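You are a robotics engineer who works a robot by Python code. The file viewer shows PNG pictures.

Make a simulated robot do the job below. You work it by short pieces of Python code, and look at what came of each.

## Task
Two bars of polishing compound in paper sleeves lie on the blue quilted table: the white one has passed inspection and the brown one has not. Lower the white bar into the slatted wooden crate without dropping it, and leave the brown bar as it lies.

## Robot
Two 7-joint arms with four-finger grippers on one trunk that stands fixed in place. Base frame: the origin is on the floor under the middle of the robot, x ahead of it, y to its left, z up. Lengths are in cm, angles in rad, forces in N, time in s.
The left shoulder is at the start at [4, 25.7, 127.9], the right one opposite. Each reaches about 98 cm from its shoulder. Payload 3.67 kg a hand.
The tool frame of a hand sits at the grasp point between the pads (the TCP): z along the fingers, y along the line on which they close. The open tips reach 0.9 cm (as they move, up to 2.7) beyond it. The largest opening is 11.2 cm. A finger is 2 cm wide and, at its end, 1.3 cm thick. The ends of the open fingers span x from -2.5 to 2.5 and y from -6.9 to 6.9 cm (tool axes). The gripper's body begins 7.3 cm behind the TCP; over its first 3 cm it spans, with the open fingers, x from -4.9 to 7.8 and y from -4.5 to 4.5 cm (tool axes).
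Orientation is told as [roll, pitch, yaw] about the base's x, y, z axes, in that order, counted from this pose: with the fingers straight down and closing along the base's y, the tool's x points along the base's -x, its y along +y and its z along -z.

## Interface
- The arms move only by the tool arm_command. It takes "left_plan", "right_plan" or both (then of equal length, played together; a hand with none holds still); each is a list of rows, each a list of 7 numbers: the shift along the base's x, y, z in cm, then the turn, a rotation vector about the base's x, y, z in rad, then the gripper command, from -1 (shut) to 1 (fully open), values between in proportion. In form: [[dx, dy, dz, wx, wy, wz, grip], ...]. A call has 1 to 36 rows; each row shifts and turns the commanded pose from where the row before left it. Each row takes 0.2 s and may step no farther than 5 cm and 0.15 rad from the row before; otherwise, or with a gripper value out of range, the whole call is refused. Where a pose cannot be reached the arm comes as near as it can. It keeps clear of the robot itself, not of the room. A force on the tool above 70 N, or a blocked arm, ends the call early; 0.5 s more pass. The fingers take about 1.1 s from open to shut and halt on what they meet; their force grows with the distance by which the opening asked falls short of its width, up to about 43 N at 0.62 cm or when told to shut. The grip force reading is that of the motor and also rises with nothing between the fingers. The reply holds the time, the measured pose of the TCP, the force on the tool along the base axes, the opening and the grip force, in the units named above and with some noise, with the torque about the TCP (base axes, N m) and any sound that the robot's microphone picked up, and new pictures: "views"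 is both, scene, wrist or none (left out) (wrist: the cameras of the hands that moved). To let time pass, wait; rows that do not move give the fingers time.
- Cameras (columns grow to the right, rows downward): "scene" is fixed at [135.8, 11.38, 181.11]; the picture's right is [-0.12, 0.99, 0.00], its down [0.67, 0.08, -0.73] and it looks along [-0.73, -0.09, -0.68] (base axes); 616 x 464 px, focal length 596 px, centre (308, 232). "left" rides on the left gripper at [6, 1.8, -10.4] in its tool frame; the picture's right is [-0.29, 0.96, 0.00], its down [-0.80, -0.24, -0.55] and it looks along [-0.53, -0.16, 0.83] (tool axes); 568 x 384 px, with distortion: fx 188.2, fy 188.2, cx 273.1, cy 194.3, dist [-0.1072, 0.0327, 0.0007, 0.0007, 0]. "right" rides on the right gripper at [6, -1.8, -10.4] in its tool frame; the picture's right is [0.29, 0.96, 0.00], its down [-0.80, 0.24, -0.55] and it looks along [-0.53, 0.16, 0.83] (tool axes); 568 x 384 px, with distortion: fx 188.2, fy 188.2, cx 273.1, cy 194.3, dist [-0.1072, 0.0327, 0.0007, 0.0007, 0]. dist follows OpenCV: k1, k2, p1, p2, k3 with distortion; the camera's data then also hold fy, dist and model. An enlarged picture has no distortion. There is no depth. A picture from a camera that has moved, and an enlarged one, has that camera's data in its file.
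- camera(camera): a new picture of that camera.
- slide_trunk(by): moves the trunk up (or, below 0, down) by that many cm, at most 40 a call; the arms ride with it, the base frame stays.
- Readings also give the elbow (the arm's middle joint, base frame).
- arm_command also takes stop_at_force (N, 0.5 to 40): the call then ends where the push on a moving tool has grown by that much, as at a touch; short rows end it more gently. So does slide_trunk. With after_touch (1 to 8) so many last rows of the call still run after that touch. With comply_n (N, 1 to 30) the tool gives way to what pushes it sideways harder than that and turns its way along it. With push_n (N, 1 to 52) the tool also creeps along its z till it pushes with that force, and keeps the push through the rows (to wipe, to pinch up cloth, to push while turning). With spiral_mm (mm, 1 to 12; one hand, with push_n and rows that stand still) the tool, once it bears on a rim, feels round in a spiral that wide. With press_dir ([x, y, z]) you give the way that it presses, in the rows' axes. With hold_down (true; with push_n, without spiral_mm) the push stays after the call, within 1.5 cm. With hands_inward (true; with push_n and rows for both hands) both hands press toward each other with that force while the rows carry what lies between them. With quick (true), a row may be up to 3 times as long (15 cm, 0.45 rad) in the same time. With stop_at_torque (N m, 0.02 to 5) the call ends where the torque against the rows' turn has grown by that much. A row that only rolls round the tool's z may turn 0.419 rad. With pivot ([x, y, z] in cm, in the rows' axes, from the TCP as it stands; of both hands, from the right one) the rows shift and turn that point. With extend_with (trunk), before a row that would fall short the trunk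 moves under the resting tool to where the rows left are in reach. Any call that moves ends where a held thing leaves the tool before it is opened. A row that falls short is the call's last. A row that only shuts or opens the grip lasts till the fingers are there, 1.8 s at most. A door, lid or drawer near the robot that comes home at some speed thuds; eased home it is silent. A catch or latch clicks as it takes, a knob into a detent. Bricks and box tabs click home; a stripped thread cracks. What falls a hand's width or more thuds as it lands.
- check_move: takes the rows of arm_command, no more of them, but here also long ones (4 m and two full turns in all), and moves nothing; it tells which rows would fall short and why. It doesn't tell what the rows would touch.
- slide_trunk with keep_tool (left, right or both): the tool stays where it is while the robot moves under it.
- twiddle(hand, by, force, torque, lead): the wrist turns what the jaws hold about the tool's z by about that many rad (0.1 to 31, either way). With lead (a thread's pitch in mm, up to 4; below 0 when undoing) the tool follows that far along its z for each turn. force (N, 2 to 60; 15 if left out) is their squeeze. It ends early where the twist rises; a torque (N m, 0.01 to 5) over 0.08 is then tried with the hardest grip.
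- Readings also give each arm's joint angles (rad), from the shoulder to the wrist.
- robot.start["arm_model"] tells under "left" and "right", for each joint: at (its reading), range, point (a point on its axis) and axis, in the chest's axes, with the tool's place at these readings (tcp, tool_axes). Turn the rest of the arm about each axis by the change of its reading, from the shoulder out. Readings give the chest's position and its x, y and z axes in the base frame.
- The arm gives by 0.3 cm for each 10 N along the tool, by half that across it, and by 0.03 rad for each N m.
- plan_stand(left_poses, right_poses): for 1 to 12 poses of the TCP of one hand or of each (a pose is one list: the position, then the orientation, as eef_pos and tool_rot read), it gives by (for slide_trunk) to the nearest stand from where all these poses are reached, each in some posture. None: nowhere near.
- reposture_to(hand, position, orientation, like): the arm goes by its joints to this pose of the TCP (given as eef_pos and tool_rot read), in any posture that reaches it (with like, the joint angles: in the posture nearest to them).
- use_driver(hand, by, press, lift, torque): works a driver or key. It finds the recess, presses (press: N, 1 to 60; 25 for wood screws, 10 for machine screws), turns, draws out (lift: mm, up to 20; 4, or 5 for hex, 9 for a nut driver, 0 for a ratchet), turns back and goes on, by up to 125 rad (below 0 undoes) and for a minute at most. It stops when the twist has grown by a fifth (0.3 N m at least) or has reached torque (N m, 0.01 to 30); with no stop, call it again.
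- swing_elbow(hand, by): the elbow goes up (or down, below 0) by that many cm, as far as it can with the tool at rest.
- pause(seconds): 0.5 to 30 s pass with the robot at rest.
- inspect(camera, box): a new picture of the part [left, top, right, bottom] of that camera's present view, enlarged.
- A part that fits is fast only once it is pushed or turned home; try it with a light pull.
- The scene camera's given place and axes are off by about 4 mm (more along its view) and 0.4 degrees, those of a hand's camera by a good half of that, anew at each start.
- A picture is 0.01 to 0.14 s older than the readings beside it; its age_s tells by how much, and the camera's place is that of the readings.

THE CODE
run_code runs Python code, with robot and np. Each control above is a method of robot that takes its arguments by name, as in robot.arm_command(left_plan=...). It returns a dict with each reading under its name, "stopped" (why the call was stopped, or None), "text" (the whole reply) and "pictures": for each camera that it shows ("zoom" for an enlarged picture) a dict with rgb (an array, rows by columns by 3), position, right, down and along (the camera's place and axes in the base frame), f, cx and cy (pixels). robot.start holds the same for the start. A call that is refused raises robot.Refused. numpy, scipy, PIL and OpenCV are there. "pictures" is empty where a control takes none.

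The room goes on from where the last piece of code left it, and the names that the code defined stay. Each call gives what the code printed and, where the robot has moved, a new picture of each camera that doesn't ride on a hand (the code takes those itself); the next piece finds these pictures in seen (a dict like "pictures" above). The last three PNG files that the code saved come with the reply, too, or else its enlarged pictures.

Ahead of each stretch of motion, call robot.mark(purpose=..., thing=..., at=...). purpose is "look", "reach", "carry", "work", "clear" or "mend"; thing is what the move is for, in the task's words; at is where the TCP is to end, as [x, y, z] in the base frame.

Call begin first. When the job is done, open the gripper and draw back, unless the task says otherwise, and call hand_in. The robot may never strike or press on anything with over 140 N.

Request:
begin()

```text
The code runs in /workdir/runs/start0.
time_s: 0.0
left_eef_pos: [43.92, 25.33, 128.23]
left_tool_rot: [-0.002, 0.0, 0.001]
left_contact_force: [0.0, -0.1, -0.2]
left_ft_torque: [-0.05, 0.04, 0.0]
left_finger_gap: 11.21
left_finger_force: 0.1
left_joint angles: [-0.265, 2.267, 0.66, 2.025, 2.297, -1.518, 0.764]
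left_elbow: [12.89, 51.17, 150.41]
right_eef_pos: [53.47, -24.21, 136.99]
right_tool_rot: [-0.001, 0.001, -0.001]
right_contact_force: [0.5, 0.8, -0.1]
right_ft_torque: [0.0, -0.02, 0.0]
right_finger_gap: 11.19
right_finger_force: 0.0
right_joint angles: [2.091, 0.81, -1.496, 1.557, -1.192, 2.011, -2.295]
right_elbow: [26.88, -48.81, 141.29]
trunk travel left (down, up): [-40.0, 11.4]
chest position: [0.45, 0.04, 127.91]
chest axes: [[1.0, 0.0, -0.004], [0.0, 1.0, -0.0001], [0.004, 0.0001, 1.0]]
at 0 s; pictures: scene
```

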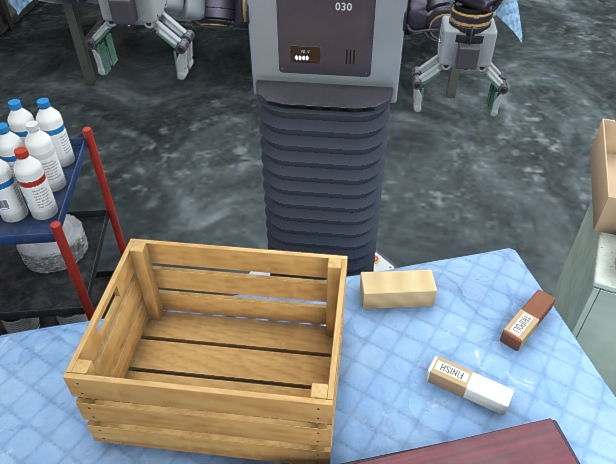

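```python
from PIL import Image
print(robot.start.keys())
print({k:v for k,v in robot.start['pictures']['scene'].items() if k!='rgb'})
r=robot.camera(camera='left'); L0=r['pictures']['left']; Image.fromarray(L0['rgb']).resize((1136,768)).save('l.png')
print({k:v for k,v in L0.items() if k!='rgb'})
r=robot.camera(camera='right'); R0=r['pictures']['right']; Image.fromarray(R0['rgb']).resize((1136,768)).save('r.png')
print({k:v for k,v in R0.items() if k!='rgb'})
r=robot.inspect(camera='scene',box=[400,270,580,430]); Z0=r['pictures']['zoom']; Image.fromarray(Z0['rgb']).save('z.png')
print({k:v for k,v in Z0.items() if k!='rgb'}, Z0['rgb'].shape)
```

```text
dict_keys(['stopped', 'text', 'time_s', 'left_eef_pos', 'left_tool_rot', 'left_contact_force', 'left_ft_torque', 'left_finger_gap', 'left_finger_force', 'left_joint angles', 'left_elbow', 'right_eef_pos', 'right_tool_rot', 'right_contact_force', 'right_ft_torque', 'right_finger_gap', 'right_finger_force', 'right_joint angles', 'right_elbow', 'trunk travel left (down, up)', 'chest position', 'chest axes', 'pictures', 'arm_model'])
{'position': array([135.8 ,  11.38, 181.11]), 'right': array([-0.1231,  0.9924,  0.    ]), 'down': array([ 0.6745,  0.0837, -0.7336]), 'along': array([-0.728 , -0.0903, -0.6796]), 'f': 595.5, 'cx': 308.0, 'cy': 232.0, 'age_s': 0.047}
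{'position': array([ 37.99,  27.24, 138.54]), 'right': array([2.880e-01, 9.576e-01, 9.000e-04]), 'down': array([ 0.7972, -0.2403,  0.5538]), 'along': array([ 0.5305, -0.1587, -0.8326]), 'f': 188.2, 'cx': 273.1, 'cy': 194.3, 'fy': 188.2, 'dist': array([-0.1072,  0.0327,  0.0007,  0.0007,  0.    ]), 'model': 'radial', 'age_s': 0.034}
{'position': array([ 47.32, -26.02, 147.53]), 'right': array([-2.873e-01,  9.579e-01,  8.000e-04]), 'down': array([0.7987, 0.239 , 0.5523]), 'along': array([ 0.5288,  0.1593, -0.8337]), 'f': 188.2, 'cx': 273.1, 'cy': 194.3, 'fy': 188.2, 'dist': array([-0.1072,  0.0327,  0.0007,  0.0007,  0.    ]), 'model': 'radial', 'age_s': 0.024}
{'position': array([135.8 ,  11.38, 181.11]), 'right': array([-0.1231,  0.9924,  0.    ]), 'down': array([ 0.6745,  0.0837, -0.7336]), 'along': array([-0.728 , -0.0903, -0.6796]), 'f': 1726.9, 'cx': -219.8, 'cy': -110.2, 'age_s': 0.047} (464, 616, 3)
at 0 s; pictures: l.png, r.png, z.png
```

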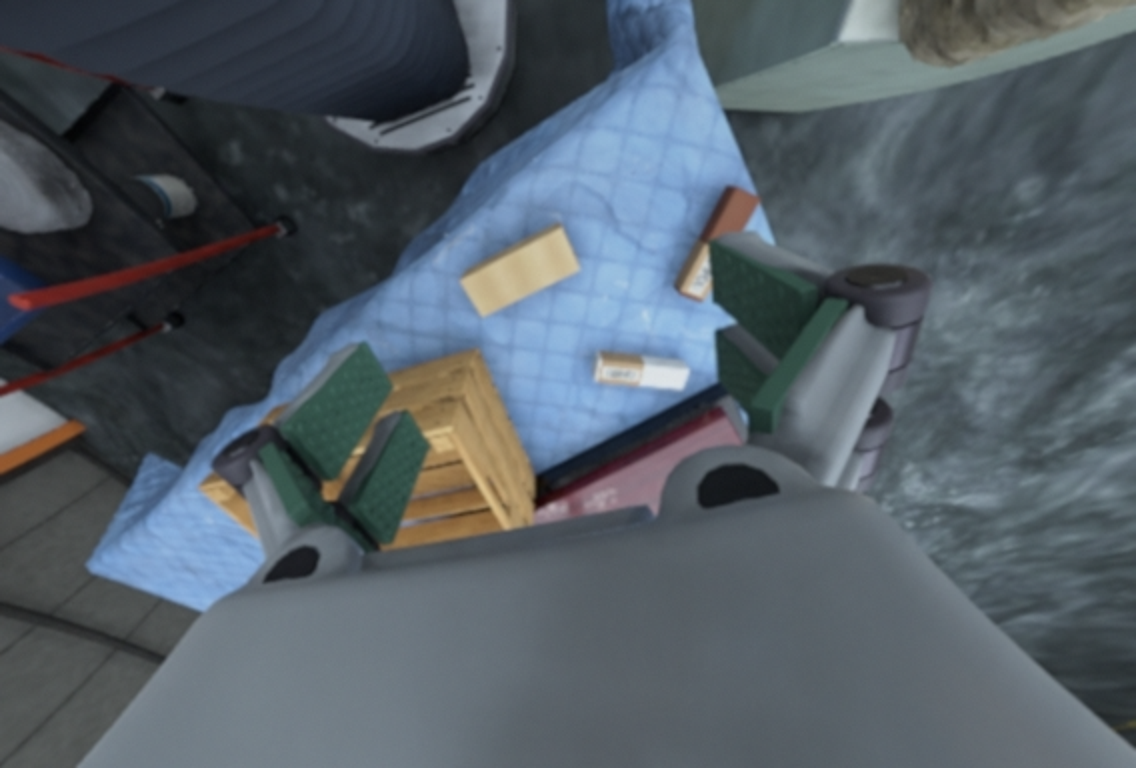

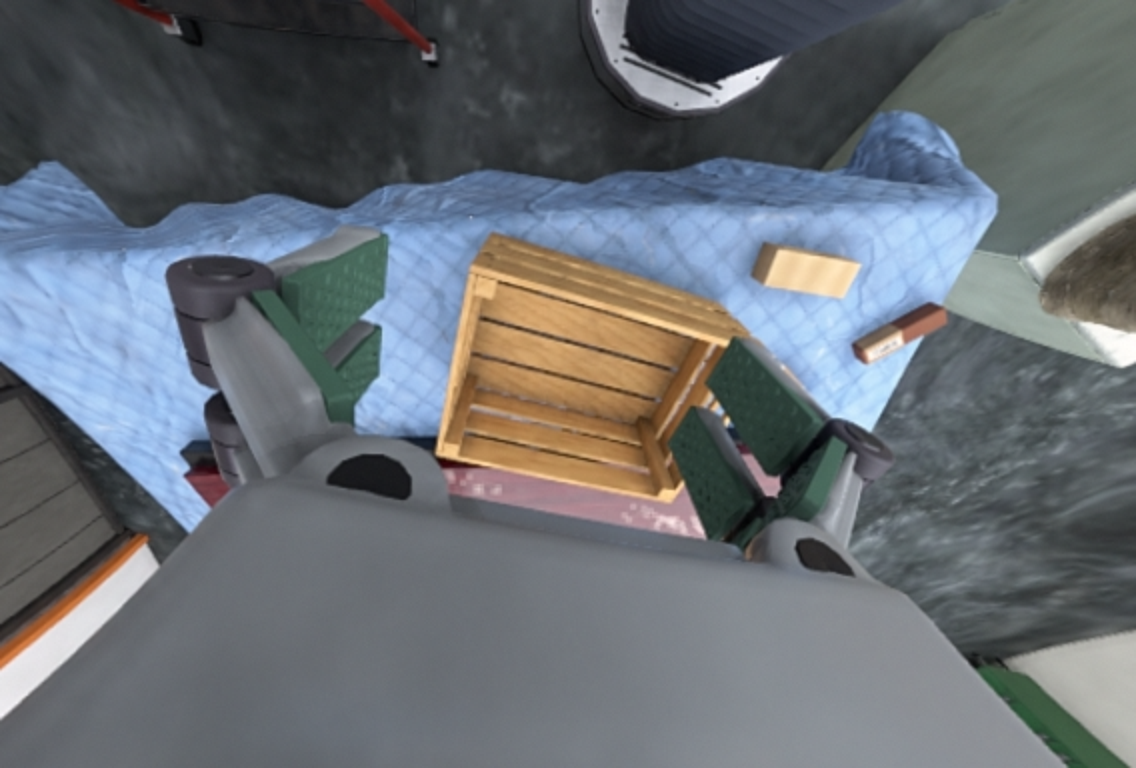

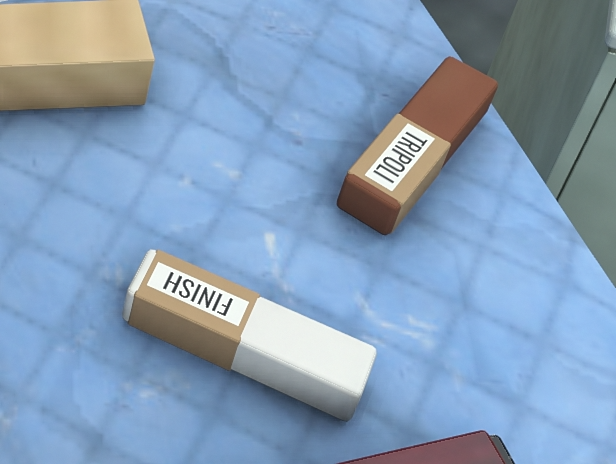

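```python
def zoom(cam,box,name):
    r=robot.inspect(camera=cam,box=box); Z=r['pictures']['zoom']; Image.fromarray(Z['rgb']).save(name)
    print(name,{k:v for k,v in Z.items() if k!='rgb'}, Z['rgb'].shape); return Z
ZL=zoom('left',[280,155,370,215],'zl.png')
ZS=zoom('scene',[415,340,525,425],'zs.png')
ZC=zoom('scene',[50,220,370,464],'zc.png')
```

```text
zl.png {'position': array([ 37.99,  27.24, 138.54]), 'right': array([2.880e-01, 9.576e-01, 9.000e-04]), 'down': array([ 0.7972, -0.2403,  0.5538]), 'along': array([ 0.5305, -0.1587, -0.8326]), 'f': 1149.2, 'cx': -42.5, 'cy': 250.2, 'age_s': 0.034} (383, 568, 3)
zs.png {'position': array([135.8 ,  11.38, 181.11]), 'right': array([-0.1231,  0.9924,  0.    ]), 'down': array([ 0.6745,  0.0837, -0.7336]), 'along': array([-0.728 , -0.0903, -0.6796]), 'f': 3250.7, 'cx': -576.3, 'cy': -589.6, 'age_s': 0.047} (464, 616, 3)
zc.png {'position': array([135.8 ,  11.38, 181.11]), 'right': array([-0.1231,  0.9924,  0.    ]), 'down': array([ 0.6745,  0.0837, -0.7336]), 'along': array([-0.728 , -0.0903, -0.6796]), 'f': 1132.4, 'cx': 494.4, 'cy': 22.8, 'age_s': 0.047} (464, 616, 3)
at 0 s; pictures: zl.png, zs.png, zc.png
```

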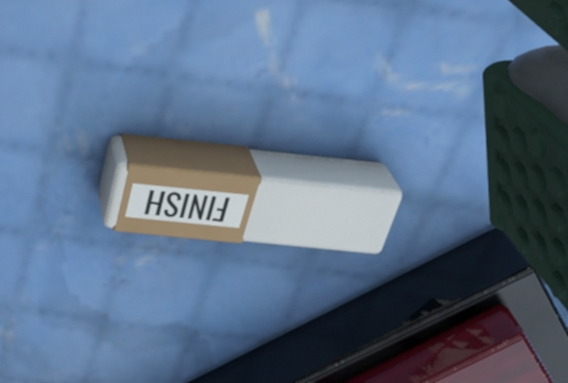

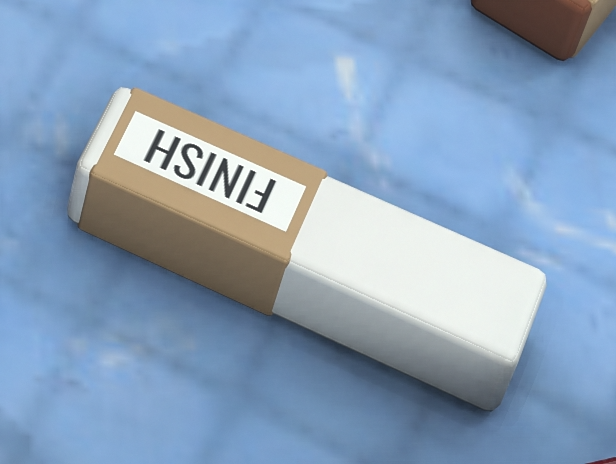

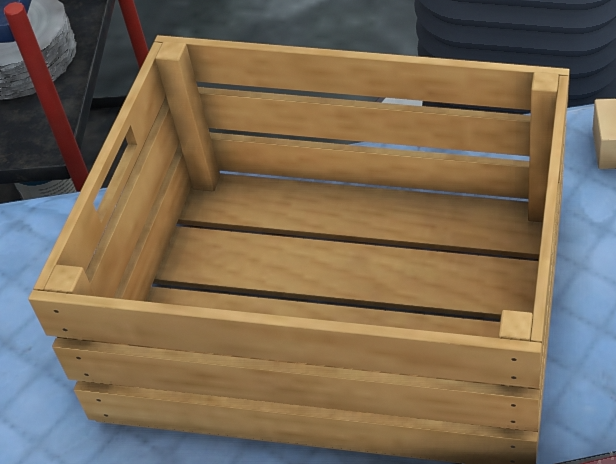

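```python
def ray(P,u,v):
    x=(u-P['cx'])/P['f']; y=(v-P['cy'])/P.get('fy',P['f'])
    if 'dist' in P and P['dist'] is not None:
        import cv2
        K=np.array([[P['f'],0,P['cx']],[0,P['fy'],P['cy']],[0,0,1]])
        x,y=cv2.undistortPoints(np.array([[[u,v]]],float),K,np.array(P['dist']))[0,0]
    d=np.array(P['right'])*x+np.array(P['down'])*y+np.array(P['along'])
    return np.array(P['position'],float),d/np.linalg.norm(d)
def tri(*obs):
    A=np.zeros((3,3));b=np.zeros(3);rs=[ray(*o) for o in obs]
    for p,d in rs:
        M=np.eye(3)-np.outer(d,d);A+=M;b+=M@p
    X=np.linalg.solve(A,b)
    return X.round(2),[round(float(np.linalg.norm(np.cross(X-p,d))),2) for p,d in rs]
def onz(P,u,v,z):
    p,d=ray(P,u,v); return (p+d*(z-p[2])/d[2]).round(2)
def proj(P,X):
    q=np.array(X)-P['position']; z=q@P['along']
    return (P['cx']+P['f']*(q@P['right'])/z, P['cy']+P['f']*(q@P['down'])/z)
for a,b in [((135,112),(133,183)),((306,185),(248,195)),((287,231),(240,228)),((114,154),(125,217)),((326,177),(261,178)),((291,256),(242,243)),((546,274),(402,192)),((515,360),(381,253))]:
    print(tri((ZS,*a),(ZL,*b)))
ZR=zoom('right',[205,105,385,260],'zr.png')
```

```text
(array([68.5 , 27.36, 88.56]), [0.03, 0.03])
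(array([70.81, 32.83, 88.67]), [0.08, 0.08])
(array([72.67, 32.11, 88.65]), [0.05, 0.05])
(array([70.33, 26.57, 88.62]), [0.05, 0.05])
(array([70.2 , 33.62, 88.37]), [0.05, 0.05])
(array([73.63, 32.11, 88.66]), [0.11, 0.11])
(array([73.1 , 40.4 , 88.36]), [0.1, 0.1])
(array([76.5 , 39.  , 88.46]), [0.09, 0.09])
zr.png {'position': array([ 47.32, -26.02, 147.53]), 'right': array([-2.873e-01,  9.579e-01,  8.000e-04]), 'down': array([0.7987, 0.239 , 0.5523]), 'along': array([ 0.5288,  0.1593, -0.8337]), 'f': 441.3, 'cx': 228.2, 'cy': 221.8, 'age_s': 0.024} (383, 568, 3)
at 0 s; pictures: zr.png
```

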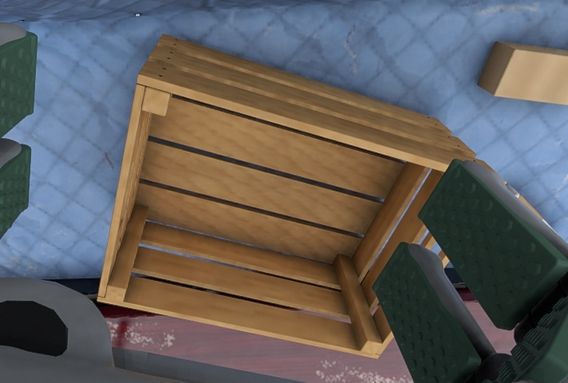

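```python
print('rim')
for a,b in [((157,36),(138,78)),((29,298),(98,301)),((545,346),(380,357))]:
    print(tri((ZC,*a),(ZR,*b)))
S0=robot.start['pictures']['scene']
print(tri((ZC,569,69),(L0,451/2,428/2)))
# table height from bar's vertical edge
top=np.array([73.63,32.11,88.6])
for z in np.arange(84,86.1,0.25): print(z,np.round(proj(ZS,[73.63,32.11,z]),1), np.round(proj(ZL,[70.2,33.62,z]),1))
# table stains
print('stain',tri((ZS,345,68),(ZL,263,20)))
for p in [(131,88),(326,177),(546,272),(515,360),(291,256),(92,168),(120,88),(80,165)]: print(p,onz(ZS,*p,88.55))
```

```text
rim
(array([ 60.85, -30.79, 105.66]), [0.05, 0.05])
(array([ 90.58, -30.65, 105.56]), [0.04, 0.04])
(array([ 89.88,   9.48, 105.62]), [0.03, 0.03])
(array([ 60.76,   9.15, 105.94]), [0.06, 0.06])
84.0 [262.5 332.9] [244.2 136.9]
84.25 [263.8 328.9] [245.1 139.2]
84.5 [265.1 324.8] [246.1 141.4]
84.75 [266.4 320.8] [247.1 143.6]
85.0 [267.8 316.7] [248.1 145.9]
85.25 [269.1 312.7] [249.1 148.2]
85.5 [270.4 308.6] [250.1 150.4]
85.75 [271.7 304.5] [251.1 152.7]
86.0 [273.1 300.4] [252.2 155.1]
stain (array([63.27, 35.41, 85.24]), [0.04, 0.04])
(131, 88) [67.51 27.29 88.55]
(326, 177) [70.33 33.62 88.55]
(546, 272) [73.14 40.45 88.55]
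(515, 360) [76.54 39.06 88.55]
(291, 256) [73.55 32.25 88.55]
(92, 168) [70.93 25.88 88.55]
(120, 88) [67.56 26.91 88.55]
(80, 165) [70.86 25.48 88.55]
at 0 s; pictures: none, as the robot has not moved
```

```python
print(robot.start['arm_model']['left'])
ZT=zoom('scene',[330,380,616,464],'zt.png')
ZT2=zoom('left',[255,175,385,275],'zt2.png')
ZH=zoom('scene',[380,0,560,130],'zh.png')
```

```text
{'at': [-0.26581, 2.26788, 0.66061, 2.02493, 2.2965, -1.51774, 0.76411], 'range': [[-1.15192, 2.96706], [-0.40143, 2.56563], [-2.56563, 2.56563], [0.03491, 2.51327], [-2.86234, 2.86234], [-2.00713, 2.00713], [-3.00197, 3.00197]], 'point': [[3.49, 18.1, 0.11], [3.49, 25.64, 0.11], [5.24, 33.72, 6.65], [12.19, 51.31, 22.71], [23.16, 44.16, 24.27], [42.77, 25.4, 22.98], [42.81, 25.4, 17.48]], 'axis': [[0.0, -1.0, -0.0001], [0.9659, 0.0, -0.2589], [-0.1662, -0.7666, -0.6202], [0.436, 0.507, -0.7436], [-0.7219, 0.6903, 0.0474], [-0.6913, -0.7226, -0.0054], [-0.0078, -0.0001, 1.0]], 'slides': [False, False, False, False, False, False, False], 'tcp': [42.94, 25.4, 0.83], 'tool_axes': [[-1.0, -0.0007, -0.0078], [-0.0007, 1.0, 0.0001], [0.0078, 0.0001, -1.0]]}
zt.png {'position': array([135.8 ,  11.38, 181.11]), 'right': array([-0.1231,  0.9924,  0.    ]), 'down': array([ 0.6745,  0.0837, -0.7336]), 'along': array([-0.728 , -0.0903, -0.6796]), 'f': 1282.6, 'cx': -47.4, 'cy': -35.7, 'age_s': 0.047} (464, 616, 3)
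zt2.png {'position': array([ 37.99,  27.24, 138.54]), 'right': array([2.880e-01, 9.576e-01, 9.000e-04]), 'down': array([ 0.7972, -0.2403,  0.5538]), 'along': array([ 0.5305, -0.1587, -0.8326]), 'f': 686.3, 'cx': 102.9, 'cy': 73.1, 'age_s': 0.034} (383, 568, 3)
zh.png {'position': array([135.8 ,  11.38, 181.11]), 'right': array([-0.1231,  0.9924,  0.    ]), 'down': array([ 0.6745,  0.0837, -0.7336]), 'along': array([-0.728 , -0.0903, -0.6796]), 'f': 2037.9, 'cx': -246.4, 'cy': 794.0, 'age_s': 0.047} (464, 616, 3)
at 0 s; pictures: zt.png, zt2.png, zh.png
```

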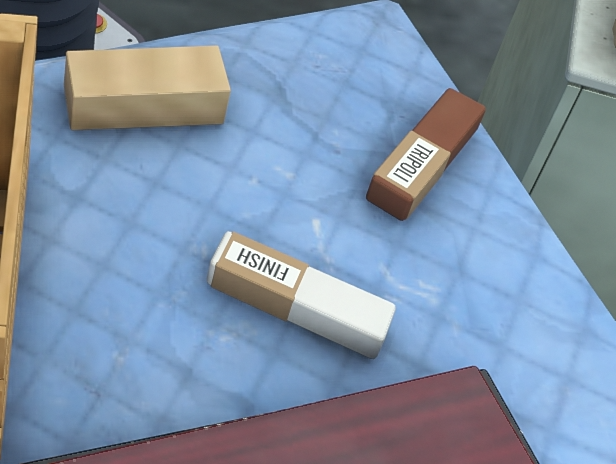

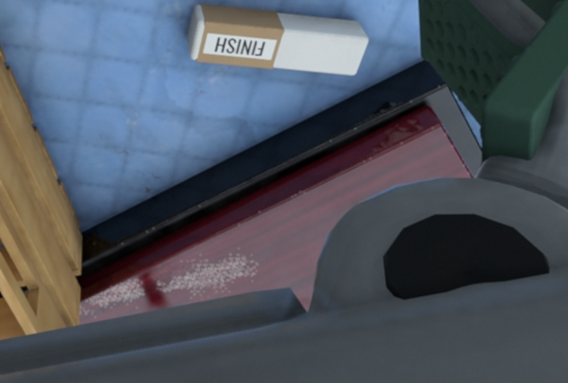

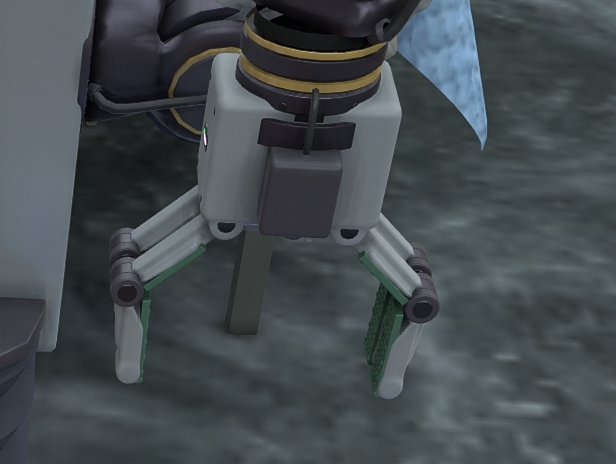

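```python
print('red',tri((ZT,478,367),(ZT2,440,122)))
zr=tri((ZT,478,367),(ZT2,440,122))[0][2]
print(onz(ZT,250,419,zr),onz(ZT,40,461,zr))
print('base',onz(ZT2,427,61,85.2),onz(ZT2,85,232,85.2))
print('block',[onz(ZT,*p,90) for p in [(66,51),(220,46),(230,91),(73,96)]])
print('brown',[onz(ZT,*p,88.6) for p in [(450,89),(486,105),(411,197),(373,175)]])
for yaw in (67,-113):
    y=np.radians(yaw)
    rows=[[28.1,7.6,-25,0,0,y,0.3],[0,0,-16,0,0,0,0.3],[0,0,26,0,0,0,-1],[3,-40,0,0,0,0,-1],[0,0,-24,0,0,0,-1]]
    print(yaw,robot.check_move(left_plan=rows)['text'])
```

```text
red (array([80.54, 44.61, 92.32]), [0.18, 0.18])
[86.91 27.39 92.32] [92.02 12.28 92.32]
base [79.33 46.1  85.2 ] [91.57  9.12 85.2 ]
block [array([49.18, 11.77, 90.  ]), array([46.65, 26.67, 90.  ]), array([52.45, 27.44, 90.  ]), array([54.9 , 12.76, 90.  ])]
brown [array([48.31, 48.67, 88.6 ]), array([49.97, 51.74, 88.6 ]), array([61.85, 43.2 , 88.6 ]), array([59.77, 40.14, 88.6 ])]
67 left hand would fall short: row 1, 2, 3, 4, 5 (row 1: joint 1, 2 at its end (1 is at the shoulder); short by 2.3 cm and 0.07 rad; no clear posture reaches the last pose from here; it does with the tool turned by [-0.209, -0.489, 0.0] rad about the base axes; with extend_with the robot looks for a place from which the rows are in reach)
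-113 left hand would fall short: row 1, 2, 3, 4, 5 (row 1: joint 1, 2 at its end (1 is at the shoulder); short by 2.1 cm and 0.105 rad; no clear posture reaches the last pose from here; it does with the tool turned by [-0.209, -0.489, 0.0] rad about the base axes; with extend_with the robot looks for a place from which the rows are in reach)
at 0 s; pictures: scene
```

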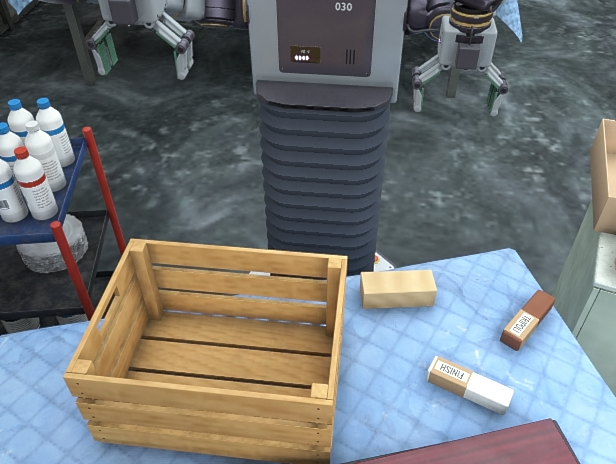

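```python
from scipy.spatial.transform import Rotation as Rot
from scipy.optimize import least_squares
AM=robot.start['arm_model']['left']
q0=np.array(AM['at']); RG=np.array(AM['range']); PT=np.array(AM['point']); AX=np.array(AM['axis']); AX/=np.linalg.norm(AX,axis=1)[:,None]
print(robot.start['chest axes'],robot.start['chest position'])
CP=np.array(robot.start['chest position']); CA=np.array(robot.start['chest axes']).T
T0=np.array(AM['tool_axes']).T
def fk(q,dz=0,all=False):
    R=np.eye(3);t=np.zeros(3);pts=[]
    for i in range(7):
        pts.append(R@PT[i]+t)
        Ri=Rot.from_rotvec(AX[i]*(q[i]-q0[i])).as_matrix()
        t=t+R@(PT[i]-Ri@PT[i]);R=R@Ri
    p=R@np.array(AM['tcp'])+t
    W=lambda v: CA@v+CP+np.array([0,0,dz])
    if all: return W(p),CA@R@T0,[W(v) for v in pts]
    return W(p),CA@R@T0
D=np.diag([-1.,1,-1])
def RM(rpy): return Rot.from_euler('xyz',rpy).as_matrix()@D
print(fk(np.array(robot.start['left_joint angles'])))
def ik(p,R,qi,dz=0,w=0.02,margin=0.03):
    def f(q):
        a,b=fk(q,dz); return np.r_[a-p,30*Rot.from_matrix(b@R.T).as_rotvec(),w*(q-qi)]
    s=least_squares(f,np.clip(qi,RG[:,0]+margin+1e-3,RG[:,1]-margin-1e-3),bounds=(RG[:,0]+margin,RG[:,1]-margin))
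    return s.x,np.linalg.norm(s.fun[:6])
np.set_printoptions(precision=2,suppress=True,linewidth=160)
rng=np.random.default_rng(0)
for yaw in (67,-113):
  for dz in (0,-15):
    print('yaw',yaw,'dz',dz)
    for k in range(7):
        qi=q0 if k==0 else rng.uniform(RG[:,0],RG[:,1])
        q,e=ik(np.array([72,33,87.]),RM([0,0,np.radians(yaw)]),qi,dz)
        if e<0.3 or k==0: print(k,q,round(e,2),fk(q,dz,True)[2][3])
for yaw in (67,-113):
    y=np.radians(yaw)
    print(robot.plan_stand(left_poses=[[72,33,87,0,0,y],[72,33,112,0,0,y],[71,-4,112,0,0,y],[71,-4,88.5,0,0,y]])['text'])
```

```text
[[1.0, 0.0, -0.004], [0.0, 1.0, -0.0001], [0.004, 0.0001, 1.0]] [0.45, 0.04, 127.91]
(array([ 43.37932593,  25.45956645, 128.57745649]), array([[-1.00003159e+00, -1.17162224e-03,  3.57390868e-03],
       [-1.17601570e-03,  9.99999169e-01, -8.95337627e-04],
       [-3.57278597e-03, -8.94051531e-04, -1.00003164e+00]]))
yaw 67 dz 0
0 [-1.12  2.54  0.45  1.43  2.19 -0.73  1.54] 9.38 [ 31.95  44.54 138.26]
1 [ 1.67  0.38 -2.54  0.86  2.35 -1.    1.35] 0.0 [ 37.31  37.15 128.79]
2 [ 1.67 -0.16  2.54  0.86 -2.38 -0.99  0.78] 0.0 [ 39.01  21.82 128.98]
3 [ 1.42 -0.34  1.84  0.86 -1.67 -1.24  0.65] 0.0 [ 37.6   16.93 121.98]
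5 [ 1.56 -0.28  2.18  0.86 -1.99 -1.11  0.68] 0.0 [ 38.45  18.63 125.71]
6 [ 0.89  0.32 -0.45  0.86 -2.59  1.64 -1.87] 0.0 [ 31.99  35.52 108.99]
yaw 67 dz -15
0 [-1.12  2.54  0.69  1.23  2.16 -1.11  1.51] 3.15 [ 32.1   44.   123.81]
1 [ 1.29  0.62 -1.14  1.03 -1.9   1.68 -1.63] 0.0 [ 33.49  43.64 105.95]
3 [ 1.8   0.59 -2.13  1.03 -1.18  1.31 -1.64] 0.0 [ 34.25  43.   118.18]
4 [ 1.24 -0.37  1.02  1.03  2.06  1.75 -2.5 ] 0.0 [ 36.38  15.5  103.54]
5 [ 1.6   0.65 -1.73  1.03 -1.48  1.46 -1.6 ] 0.0 [ 33.82  44.46 113.32]
yaw -113 dz 0
0 [-1.12  2.54  0.45  1.43  2.19 -0.73 -1.6 ] 9.38 [ 31.95  44.54 138.26]
1 [ 0.89  0.32 -0.45  0.86 -2.6   1.65  1.27] 0.0 [ 31.99  35.46 108.96]
6 [ 0.87  0.28 -0.36  0.86  0.46 -1.66 -1.9 ] 0.0 [ 31.95  34.46 108.42]
yaw -113 dz -15
0 [-1.12  2.54  0.69  1.23  2.16 -1.11 -1.63] 3.15 [ 32.1   44.   123.81]
1 [ 1.96  0.45 -2.54  1.03 -0.81  1.16  1.4 ] 0.0 [ 34.9   39.46 122.87]
2 [ 1.2  -0.35  0.94  1.03  2.13  1.78  0.66] 0.0 [ 36.25  16.14 102.49]
3 [ 1.89 -0.3   2.35  1.03  0.91  1.2   0.69] 0.0 [ 37.18  17.66 121.75]
by: None
by: None
at 0 s; pictures: scene
```

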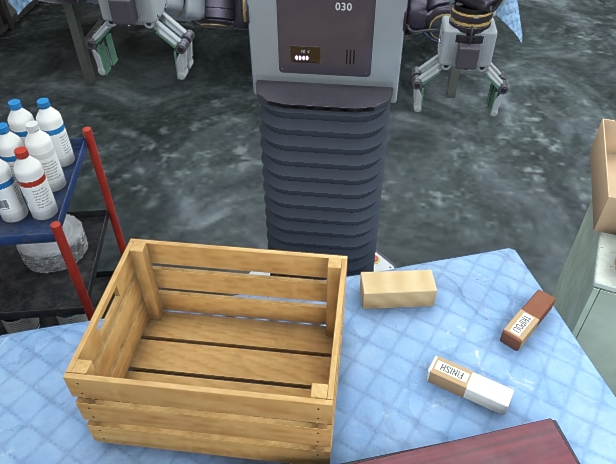

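```python
for q4 in (0.035,0.15,0.3,0.45,0.6,0.86,1.1):
    q=q0.copy();q[3]=q4;pts=fk(q,0,True)[2];print(q4,np.linalg.norm(pts[5]-pts[1]).round(2))
y=np.radians(67)
for poses in ([[72,33,87,0,0,y],[72,33,110,0,0,y]],[[71,-4,88.5,0,0,y]],[[70,-2,88.5,0,0,y]],[[70,-2,88.5,0,0,y],[70,-2,111,0,0,y]],[[69,-1,88.5,0,0,y],[69,-1,111,0,0,y]],[[72,-4,88.5,0,-0.15,0],[72,-4,111,0,-0.15,0]]):
    print(poses,robot.plan_stand(left_poses=poses)['text'])
ZC2=zoom('scene',[120,270,260,375],'zc2.png')
ZR2=zoom('right',[215,125,305,220],'zr2.png')
ZK=zoom('right',[400,40,568,220],'zk.png')
```

```text
0.035 75.19
0.15 75.37
0.3 75.22
0.45 74.65
0.6 73.66
0.86 70.98
1.1 67.45
[[72, 33, 87, 0, 0, np.float64(1.1693705988362009)], [72, 33, 110, 0, 0, np.float64(1.1693705988362009)]] by: 0.0
[[71, -4, 88.5, 0, 0, np.float64(1.1693705988362009)]] by: None
[[70, -2, 88.5, 0, 0, np.float64(1.1693705988362009)]] by: -20.0
[[70, -2, 88.5, 0, 0, np.float64(1.1693705988362009)], [70, -2, 111, 0, 0, np.float64(1.1693705988362009)]] by: None
[[69, -1, 88.5, 0, 0, np.float64(1.1693705988362009)], [69, -1, 111, 0, 0, np.float64(1.1693705988362009)]] by: None
[[72, -4, 88.5, 0, -0.15, 0], [72, -4, 111, 0, -0.15, 0]] by: None
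zc2.png {'position': array([135.8 ,  11.38, 181.11]), 'right': array([-0.12,  0.99,  0.  ]), 'down': array([ 0.67,  0.08, -0.73]), 'along': array([-0.73, -0.09, -0.68]), 'f': 2620.1, 'cx': 827.2, 'cy': -166.2, 'age_s': 0.047} (464, 616, 3)
zr2.png {'position': array([ 47.32, -26.02, 147.53]), 'right': array([-0.29,  0.96,  0.  ]), 'down': array([0.8 , 0.24, 0.55]), 'along': array([ 0.53,  0.16, -0.83]), 'f': 742.5, 'cx': 337.6, 'cy': 280.2, 'age_s': 0.024} (383, 568, 3)
zk.png {'position': array([ 47.32, -26.02, 147.53]), 'right': array([-0.29,  0.96,  0.  ]), 'down': array([0.8 , 0.24, 0.55]), 'along': array([ 0.53,  0.16, -0.83]), 'f': 366.2, 'cx': -146.1, 'cy': 328.5, 'age_s': 0.024} (383, 568, 3)
at 0 s; pictures: scene, zc2.png, zr2.png, zk.png
```

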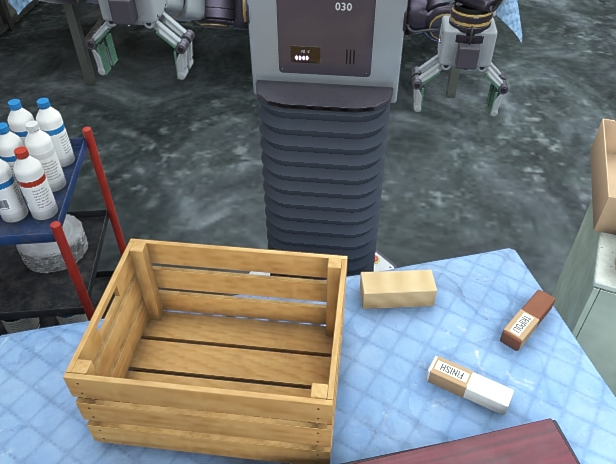

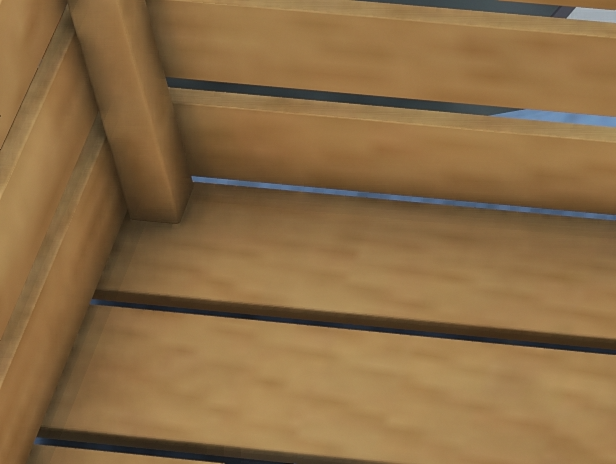

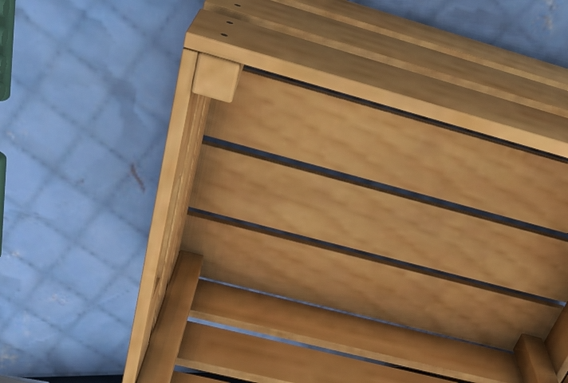

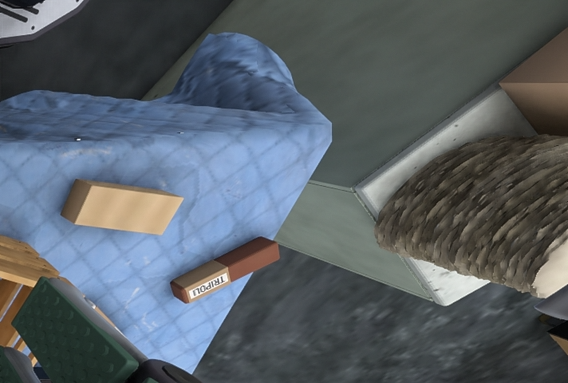

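```python
pt=onz(ZR2,232,102,105.6);print('post',pt)
for z in (85.5,86,86.5,87,87.5): print(z,onz(ZC2,178,222,z))
print('gap',tri((ZC2,95,291),(ZR2,203,136)),tri((ZC2,40,428),(ZR2,188,208)))
print('posts',onz(ZC,532,72,105.6),onz(ZC,556,91,105.6),onz(ZC,532,90,105.6),onz(ZC,502,311,105.6))
ZK1=zoom('scene',[496,90,616,330],'zk1.png')
ZK2=zoom('left',[340,0,568,110],'zk2.png')
ZK3=zoom('right',[440,0,568,220],'zk3.png')
```

```text
post [ 63.72 -27.51 105.6 ]
85.5 [ 63.32 -27.89  85.5 ]
86 [ 63.7  -27.69  86.  ]
86.5 [ 64.08 -27.48  86.5 ]
87 [ 64.46 -27.28  87.  ]
87.5 [ 64.84 -27.07  87.5 ]
gap (array([ 72.2, -28.7,  91.7]), [0.98, 0.98]) (array([ 79.  , -28.7 ,  91.59]), [0.96, 0.96])
posts [ 61.21   5.68 105.6 ] [ 63.39   8.12 105.6 ] [ 63.53   5.91 105.6 ] [ 87.24   5.95 105.6 ]
zk1.png {'position': array([135.8 ,  11.38, 181.11]), 'right': array([-0.12,  0.99,  0.  ]), 'down': array([ 0.67,  0.08, -0.73]), 'along': array([-0.73, -0.09, -0.68]), 'f': 1151.3, 'cx': 20.5, 'cy': 274.5, 'age_s': 0.047} (464, 616, 3)
zk2.png {'position': array([ 37.99,  27.24, 138.54]), 'right': array([0.29, 0.96, 0.  ]), 'down': array([ 0.8 , -0.24,  0.55]), 'along': array([ 0.53, -0.16, -0.83]), 'f': 451.4, 'cx': -166.0, 'cy': 551.7, 'age_s': 0.034} (383, 568, 3)
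zk3.png {'position': array([ 47.32, -26.02, 147.53]), 'right': array([-0.29,  0.96,  0.  ]), 'down': array([0.8 , 0.24, 0.55]), 'along': array([ 0.53,  0.16, -0.83]), 'f': 301.6, 'cx': -71.5, 'cy': 338.3, 'age_s': 0.024} (383, 568, 3)
at 0 s; pictures: zk1.png, zk2.png, zk3.png
```

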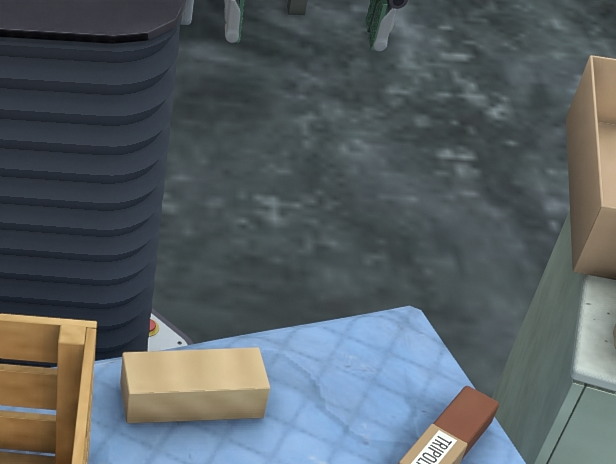

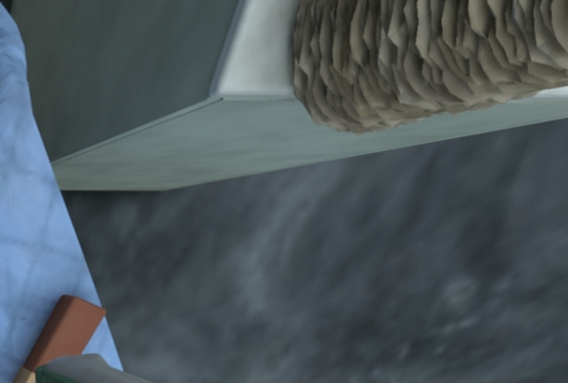

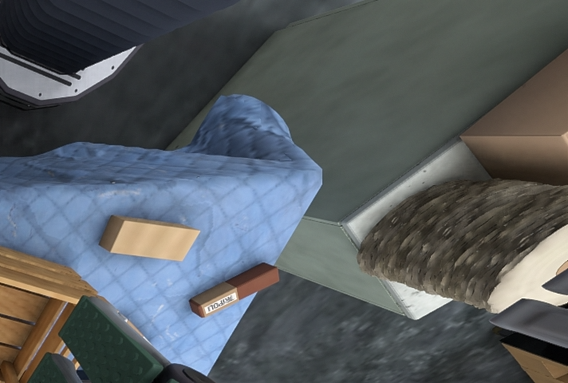

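```python
print('gap',tri((ZC2,40,428),(ZR2,203,136)))
print('cab',tri((ZK1,574,376),(ZK2,220,93),(ZK3,343,224)))
b=tri((ZK1,573,271),(ZK3,461,136));print('box',b)
for z in (110,115,120,125,130): print(z,onz(ZK1,602,207,z),onz(ZK1,591,57,z))
qs=np.array(robot.start['left_joint angles'])
def sim(qa,qb,dz=0):
    for s in np.linspace(0,1,11):
        q=qa+(qb-qa)*s;p,R,pts=fk(q,dz,True);print(round(s,1),p,'z',R[:,2],'elb',pts[3],'wr',pts[5])
sols=[]
for yaw in (67,-113):
    for k in range(40):
        qi=rng.uniform(RG[:,0],RG[:,1])
        q,e=ik(np.array([72,33,104.]),RM([0,0,np.radians(yaw)]),qi,0,w=0.005)
        if e<0.2: sols.append((np.abs(q-qs).sum(),yaw,q,fk(q,0,True)[2][3]))
sols.sort(key=lambda s:s[0])
for s in sols[:30]: print(round(s[0],1),s[1],s[2],s[3])
```

```text
gap (array([ 75.24, -30.09,  85.92]), [0.1, 0.1])
cab (array([36.33, 65.38, 79.18]), [0.15, 0.38, 0.34])
box (array([18.46, 68.71, 80.25]), [0.12, 0.12])
110 [ 43.12  56.74 110.  ] [ 15.35  62.07 110.  ]
115 [ 49.63  53.55 115.  ] [ 23.82  58.51 115.  ]
120 [ 56.15  50.36 120.  ] [ 32.29  54.94 120.  ]
125 [ 62.67  47.17 125.  ] [ 40.75  51.38 125.  ]
130 [ 69.18  43.98 130.  ] [ 49.22  47.81 130.  ]
8.0 67 [ 1.05  0.38 -0.44  1.04  0.62 -1.95  1.34] [ 34.09  37.47 113.94]
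8.0 67 [ 1.25  0.59 -1.    1.04  1.14 -1.76  1.5 ] [ 33.66  43.   120.11]
8.0 67 [ 1.02  0.32 -0.33  1.04  0.49 -1.98  1.28] [ 34.24  35.77 112.99]
8.0 67 [ 1.02  0.32 -0.33  1.04  0.49 -1.98  1.28] [ 34.24  35.77 112.99]
8.1 67 [ 1.46  0.65 -1.41  1.04  1.45 -1.61  1.54] [ 33.63  44.55 125.18]
8.2 67 [ 1.59  0.66 -1.65  1.04  1.62 -1.51  1.55] [ 33.7   44.64 128.23]
8.2 67 [ 1.05 -0.14  0.44  1.04 -0.49 -1.98  0.84] [ 35.69  22.26 112.99]
8.3 67 [ 1.06 -0.16  0.49  1.04 -0.55 -1.96  0.82] [ 35.79  21.49 113.39]
8.3 67 [ 1.61  0.66 -1.7   1.04  1.65 -1.5   1.54] [ 33.72  44.6  128.79]
8.4 67 [ 1.67  0.65 -1.8   1.04  1.73 -1.46  1.54] [ 33.78  44.41 130.09]
8.8 -113 [ 1.05 -0.14  0.44  1.04  2.65  1.98  0.84] [ 35.7   22.26 112.99]
8.9 67 [ 1.86  0.58 -2.19  1.04  2.02 -1.31  1.49] [ 34.1   42.67 134.89]
8.9 67 [ 1.87  0.57 -2.22  1.04  2.05 -1.3   1.49] [ 34.13  42.46 135.25]
9.2 -113 [ 1.26 -0.37  1.01  1.04  2.05  1.78  0.64] [ 36.6   15.48 119.34]
9.3 67 [ 1.26 -0.37  1.01  1.04 -1.09 -1.78  0.64] [ 36.6   15.48 119.34]
9.7 -113 [ 1.48  0.66 -1.46  1.04  1.48 -1.59 -1.6 ] [ 33.64  44.61 125.79]
9.8 -113 [ 1.12  0.49 -0.68  1.04  0.86 -1.87 -1.72] [ 33.84  40.35 116.33]
9.8 -113 [ 1.57  0.66 -1.63  1.04  1.6  -1.53 -1.6 ] [ 33.69  44.66 127.87]
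9.8 -113 [ 1.09  0.45 -0.59  1.04  0.78 -1.9  -1.75] [ 33.92  39.37 115.39]
10.0 -113 [ 1.68  0.65 -1.82  1.04  1.74 -1.45 -1.6 ] [ 33.79  44.36 130.33]
10.1 -113 [ 1.02  0.32 -0.33  1.04  0.49 -1.98 -1.86] [ 34.24  35.76 112.99]
10.3 -113 [ 1.77  0.62 -2.01  1.04  1.88 -1.38 -1.62] [ 33.93  43.68 132.7 ]
11.3 -113 [ 1.83 -0.37  2.13  1.04  1.12  1.32  0.63] [ 37.02  15.49 134.89]
11.3 -113 [ 1.83 -0.37  2.13  1.04  1.12  1.32  0.63] [ 37.02  15.49 134.89]
11.3 -113 [ 1.83 -0.37  2.13  1.04  1.12  1.32  0.63] [ 37.02  15.49 134.89]
11.6 67 [ 1.11 -0.23  0.64  1.04  2.43  1.92 -2.39] [ 36.05  19.39 114.79]
11.7 -113 [ 1.94 -0.29  2.38  1.04  0.87  1.22  0.7 ] [ 36.85  17.89 138.1 ]
12.7 67 [ 1.99 -0.22  2.54  1.04 -2.44 -1.16  0.76] [ 36.69  19.84 139.8 ]
14.2 -113 [ 1.02  0.32 -0.33  1.04 -2.65  1.98  1.28] [ 34.24  35.77 112.99]
14.2 -113 [ 1.31  0.62 -1.12  1.04 -1.9   1.71  1.52] [ 33.63  43.66 121.61]
at 0 s; pictures: none, as the robot has not moved
```

```python
pr=np.array(robot.start['right_eef_pos'])
for tgt in ([70,2,105],[71,4,105],[72,5,105],[73,6,105],[71,3,95],[70,3,88]):
    t=np.array(tgt,float); w=t+[0,0,22.15]-np.array([4,-25.6,128])
    print(tgt,np.linalg.norm(w).round(1),robot.check_move(right_plan=[list(t-pr)+[0,0,-0.3,1]])['text'])
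sim(qs,np.array([1.67,0.65,-1.8,1.04,1.73,-1.46,1.54]))
print()
sim(qs,np.array([1.68,0.65,-1.82,1.04,1.74,-1.45,-1.6]))
```

```text
[70, 2, 105] 71.5 every row is in reach
[71, 4, 105] 73.3 every row is in reach
[72, 5, 105] 74.6 every row is in reach
[73, 6, 105] 75.9 every row is in reach
[71, 3, 95] 73.7 every row is in reach
[70, 3, 88] 74.1 every row is in reach
0.0 [ 43.38  25.46 128.58] z [ 0. -0. -1.] elb [ 12.71  51.37 150.55] wr [ 43.3   25.48 150.73]
0.1 [ 46.19  35.35 130.15] z [ 0.1  -0.12 -0.99] elb [  8.25  55.26 146.76] wr [ 44.04  37.99 152.03]
0.2 [ 47.46  44.08 128.69] z [ 0.17 -0.23 -0.96] elb [  5.48  58.21 141.59] wr [ 43.66  49.26 149.89]
0.3 [ 48.56  50.11 124.35] z [ 0.21 -0.34 -0.91] elb [  4.79  60.1  135.77] wr [ 43.81  57.7  144.61]
0.4 [ 50.46  52.57 118.23] z [ 0.22 -0.44 -0.87] elb [  6.27  60.83 130.11] wr [ 45.63  62.29 137.53]
0.5 [ 53.42  51.4  111.78] z [ 0.18 -0.51 -0.84] elb [  9.68  60.41 125.43] wr [ 49.38  62.74 130.38]
0.6 [ 57.04  47.44 106.29] z [ 0.11 -0.54 -0.83] elb [ 14.51  58.87 122.37] wr [ 54.52  59.5  124.7 ]
0.7 [ 60.79  42.11 102.47] z [ 0.03 -0.52 -0.85] elb [ 20.08  56.35 121.34] wr [ 60.07  53.61 121.39]
0.8 [ 64.39  37.08 100.62] z [-0.03 -0.42 -0.91] elb [ 25.6   52.98 122.46] wr [ 65.1   46.41 120.7 ]
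0.9 [ 68.03  33.74 101.03] z [-0.05 -0.25 -0.97] elb [ 30.36  48.95 125.55] wr [ 69.11  39.2  122.47]
1.0 [ 72.04  32.79 104.38] z [ 0.   -0.01 -1.  ] elb [ 33.75  44.45 130.22] wr [ 71.96  32.94 126.53]

0.0 [ 43.38  25.46 128.58] z [ 0. -0. -1.] elb [ 12.71  51.37 150.55] wr [ 43.3   25.48 150.73]
0.1 [ 46.19  35.36 130.12] z [ 0.1  -0.12 -0.99] elb [  8.23  55.26 146.76] wr [ 44.04  38.03 152.01]
0.2 [ 47.46  44.09 128.63] z [ 0.17 -0.24 -0.96] elb [  5.46  58.22 141.58] wr [ 43.67  49.32 149.81]
0.3 [ 48.57  50.1  124.25] z [ 0.21 -0.35 -0.91] elb [  4.77  60.1  135.75] wr [ 43.82  57.76 144.49]
0.4 [ 50.49  52.5  118.09] z [ 0.22 -0.44 -0.87] elb [  6.26  60.83 130.09] wr [ 45.65  62.31 137.36]
0.5 [ 53.45  51.28 111.64] z [ 0.18 -0.52 -0.84] elb [  9.69  60.4  125.42] wr [ 49.43  62.7  130.18]
0.6 [ 57.08  47.27 106.14] z [ 0.11 -0.55 -0.83] elb [ 14.55  58.87 122.39] wr [ 54.57  59.4  124.5 ]
0.7 [ 60.82  41.95 102.33] z [ 0.03 -0.52 -0.85] elb [ 20.12  56.34 121.41] wr [ 60.11  53.49 121.22]
0.8 [ 64.41  36.98 100.49] z [-0.03 -0.42 -0.91] elb [ 25.64  52.97 122.58] wr [ 65.12  46.32 120.56]
0.9 [ 68.06  33.76 100.92] z [-0.05 -0.25 -0.97] elb [ 30.37  48.95 125.73] wr [ 69.1   39.2  122.37]
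1.0 [ 72.1   32.99 104.35] z [ 0.01 -0.   -1.  ] elb [ 33.72  44.46 130.46] wr [ 71.95  33.08 126.5 ]
at 0 s; pictures: scene
```

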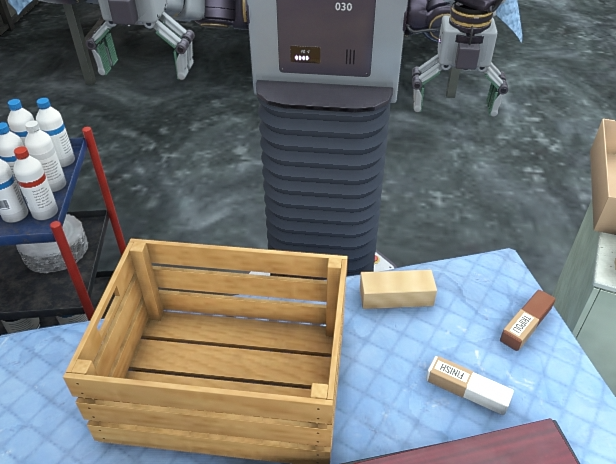

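```python
yaw=np.radians(67)
ql,e=ik(np.array([72,33,103.]),RM([0,0,yaw]),np.array([1.75,0.62,-2.0,1.04,1.88,-1.38,1.53]));print(ql,e,fk(ql,0,True)[2][3])
robot.mark(purpose='reach',thing='white bar',at=[72,33,103])
try:
    r=robot.reposture_to(hand='left',position=[72,33,103],orientation=[0,0,float(yaw)],like=[float(v) for v in ql])
    print(r['text'])
    r=robot.camera(camera='left'); L1=r['pictures']['left']; Image.fromarray(L1['rgb']).resize((1136,768)).save('l.png')
except robot.Refused as ex: print('refused',ex)
```

```text
[ 1.75  0.62 -2.    1.03  1.87 -1.37  1.52] 2.0845879938046471e-07 [ 34.01  43.7  132.12]
time_s: 8.4
left_eef_pos: [72.06, 32.97, 103.02]
left_tool_rot: [0.002, -0.001, 1.17]
left_contact_force: [-0.3, -0.3, 0.0]
left_ft_torque: [0.02, 0.01, 0.0]
left_finger_gap: 11.21
left_finger_force: 0.0
left_joint angles: [1.703, 0.661, -1.892, 1.075, 1.777, -1.408, 1.552]
left_elbow: [33.27, 44.98, 131.58]
right_eef_pos: [53.48, -24.23, 137.0]
right_tool_rot: [-0.001, 0.002, -0.001]
right_contact_force: [-1.3, 0.9, -0.3]
right_ft_torque: [-0.01, -0.03, 0.02]
right_finger_gap: 11.19
right_finger_force: 0.1
right_joint angles: [2.077, 0.819, -1.485, 1.573, -1.197, 2.011, -2.286]
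right_elbow: [26.66, -49.16, 141.31]
trunk travel left (down, up): [-40.0, 11.4]
chest position: [0.7, -0.04, 128.28]
chest axes: [[1.0, 0.0, -0.0053], [0.0, 1.0, -0.0001], [0.0053, 0.0001, 1.0]]
at 8 s; pictures: scene, l.png
```

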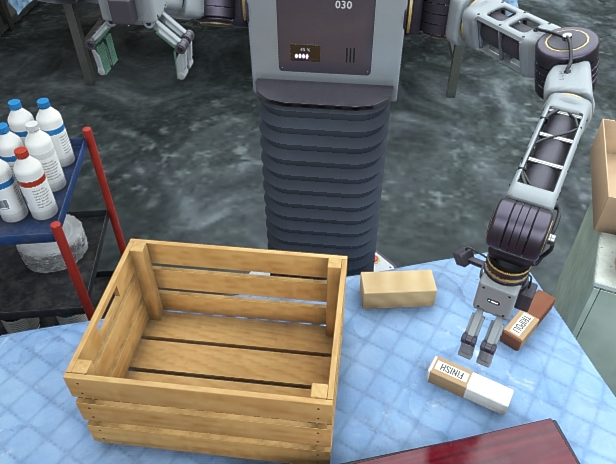

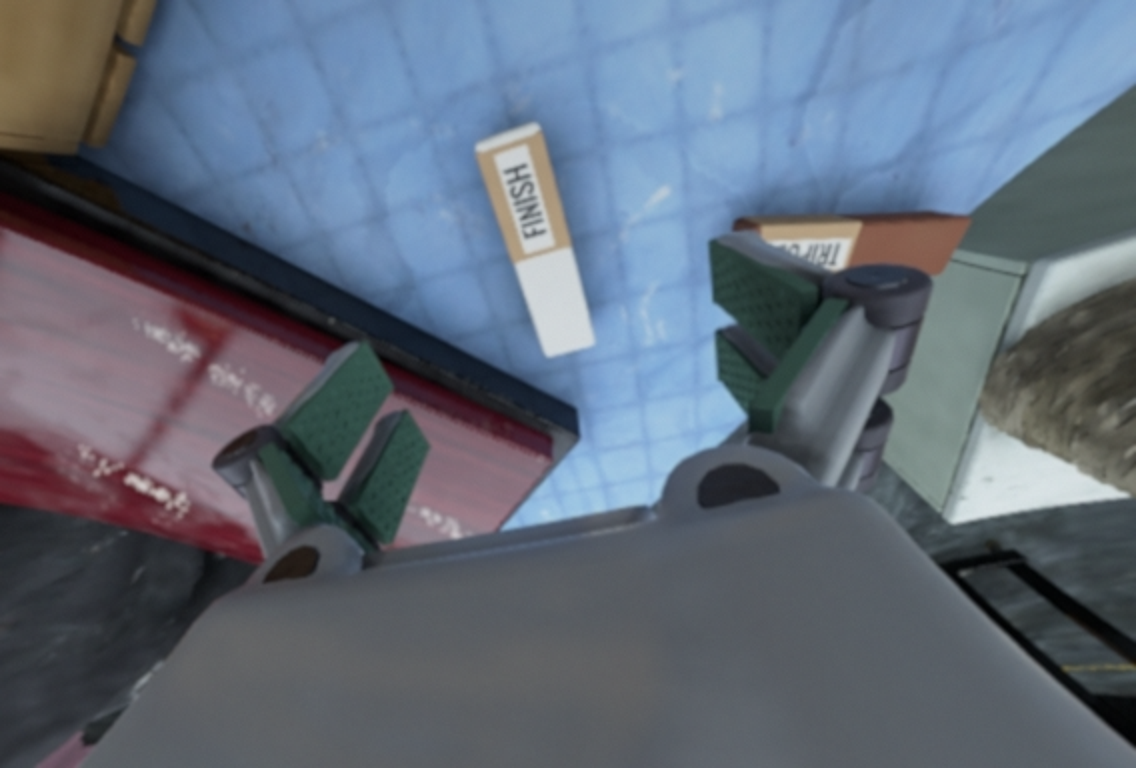

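```python
ZW=zoom('scene',[430,180,590,380],'zw.png')
ZL1=zoom('left',[200,45,340,195],'zl1.png')
im=Image.fromarray(ZW['rgb']).resize((1232,928),Image.LANCZOS); im.save('zw.png')
p,R,pts=fk(np.array(r['left_joint angles']) if 'left_joint angles' in r else ql,0,True)
for nm,X in [('tcp',[72,33,103]),('wr',[72,33,125.15]),('j7',[72,33,119.65]),('cam',L1['position'])]: print(nm,2*np.array(proj(ZW,X)))
```

```text
zw.png {'position': array([135.8 ,  11.38, 181.11]), 'right': array([-0.12,  0.99,  0.  ]), 'down': array([ 0.67,  0.08, -0.73]), 'along': array([-0.73, -0.09, -0.68]), 'f': 1381.5, 'cx': -98.6, 'cy': 120.6, 'age_s': 0.016} (464, 616, 3)
zl1.png {'position': array([ 67.94,  28.19, 113.34]), 'right': array([-0.77,  0.64,  0.  ]), 'down': array([0.53, 0.64, 0.55]), 'along': array([ 0.35,  0.43, -0.83]), 'f': 445.6, 'cx': 292.4, 'cy': 381.2, 'age_s': 0.036} (383, 568, 3)
tcp [632.72 696.46]
wr [784.11 235.47]
j7 [741.59 364.95]
cam [539.16 398.6 ]
at 8 s; pictures: zl1.png, zw.png
```

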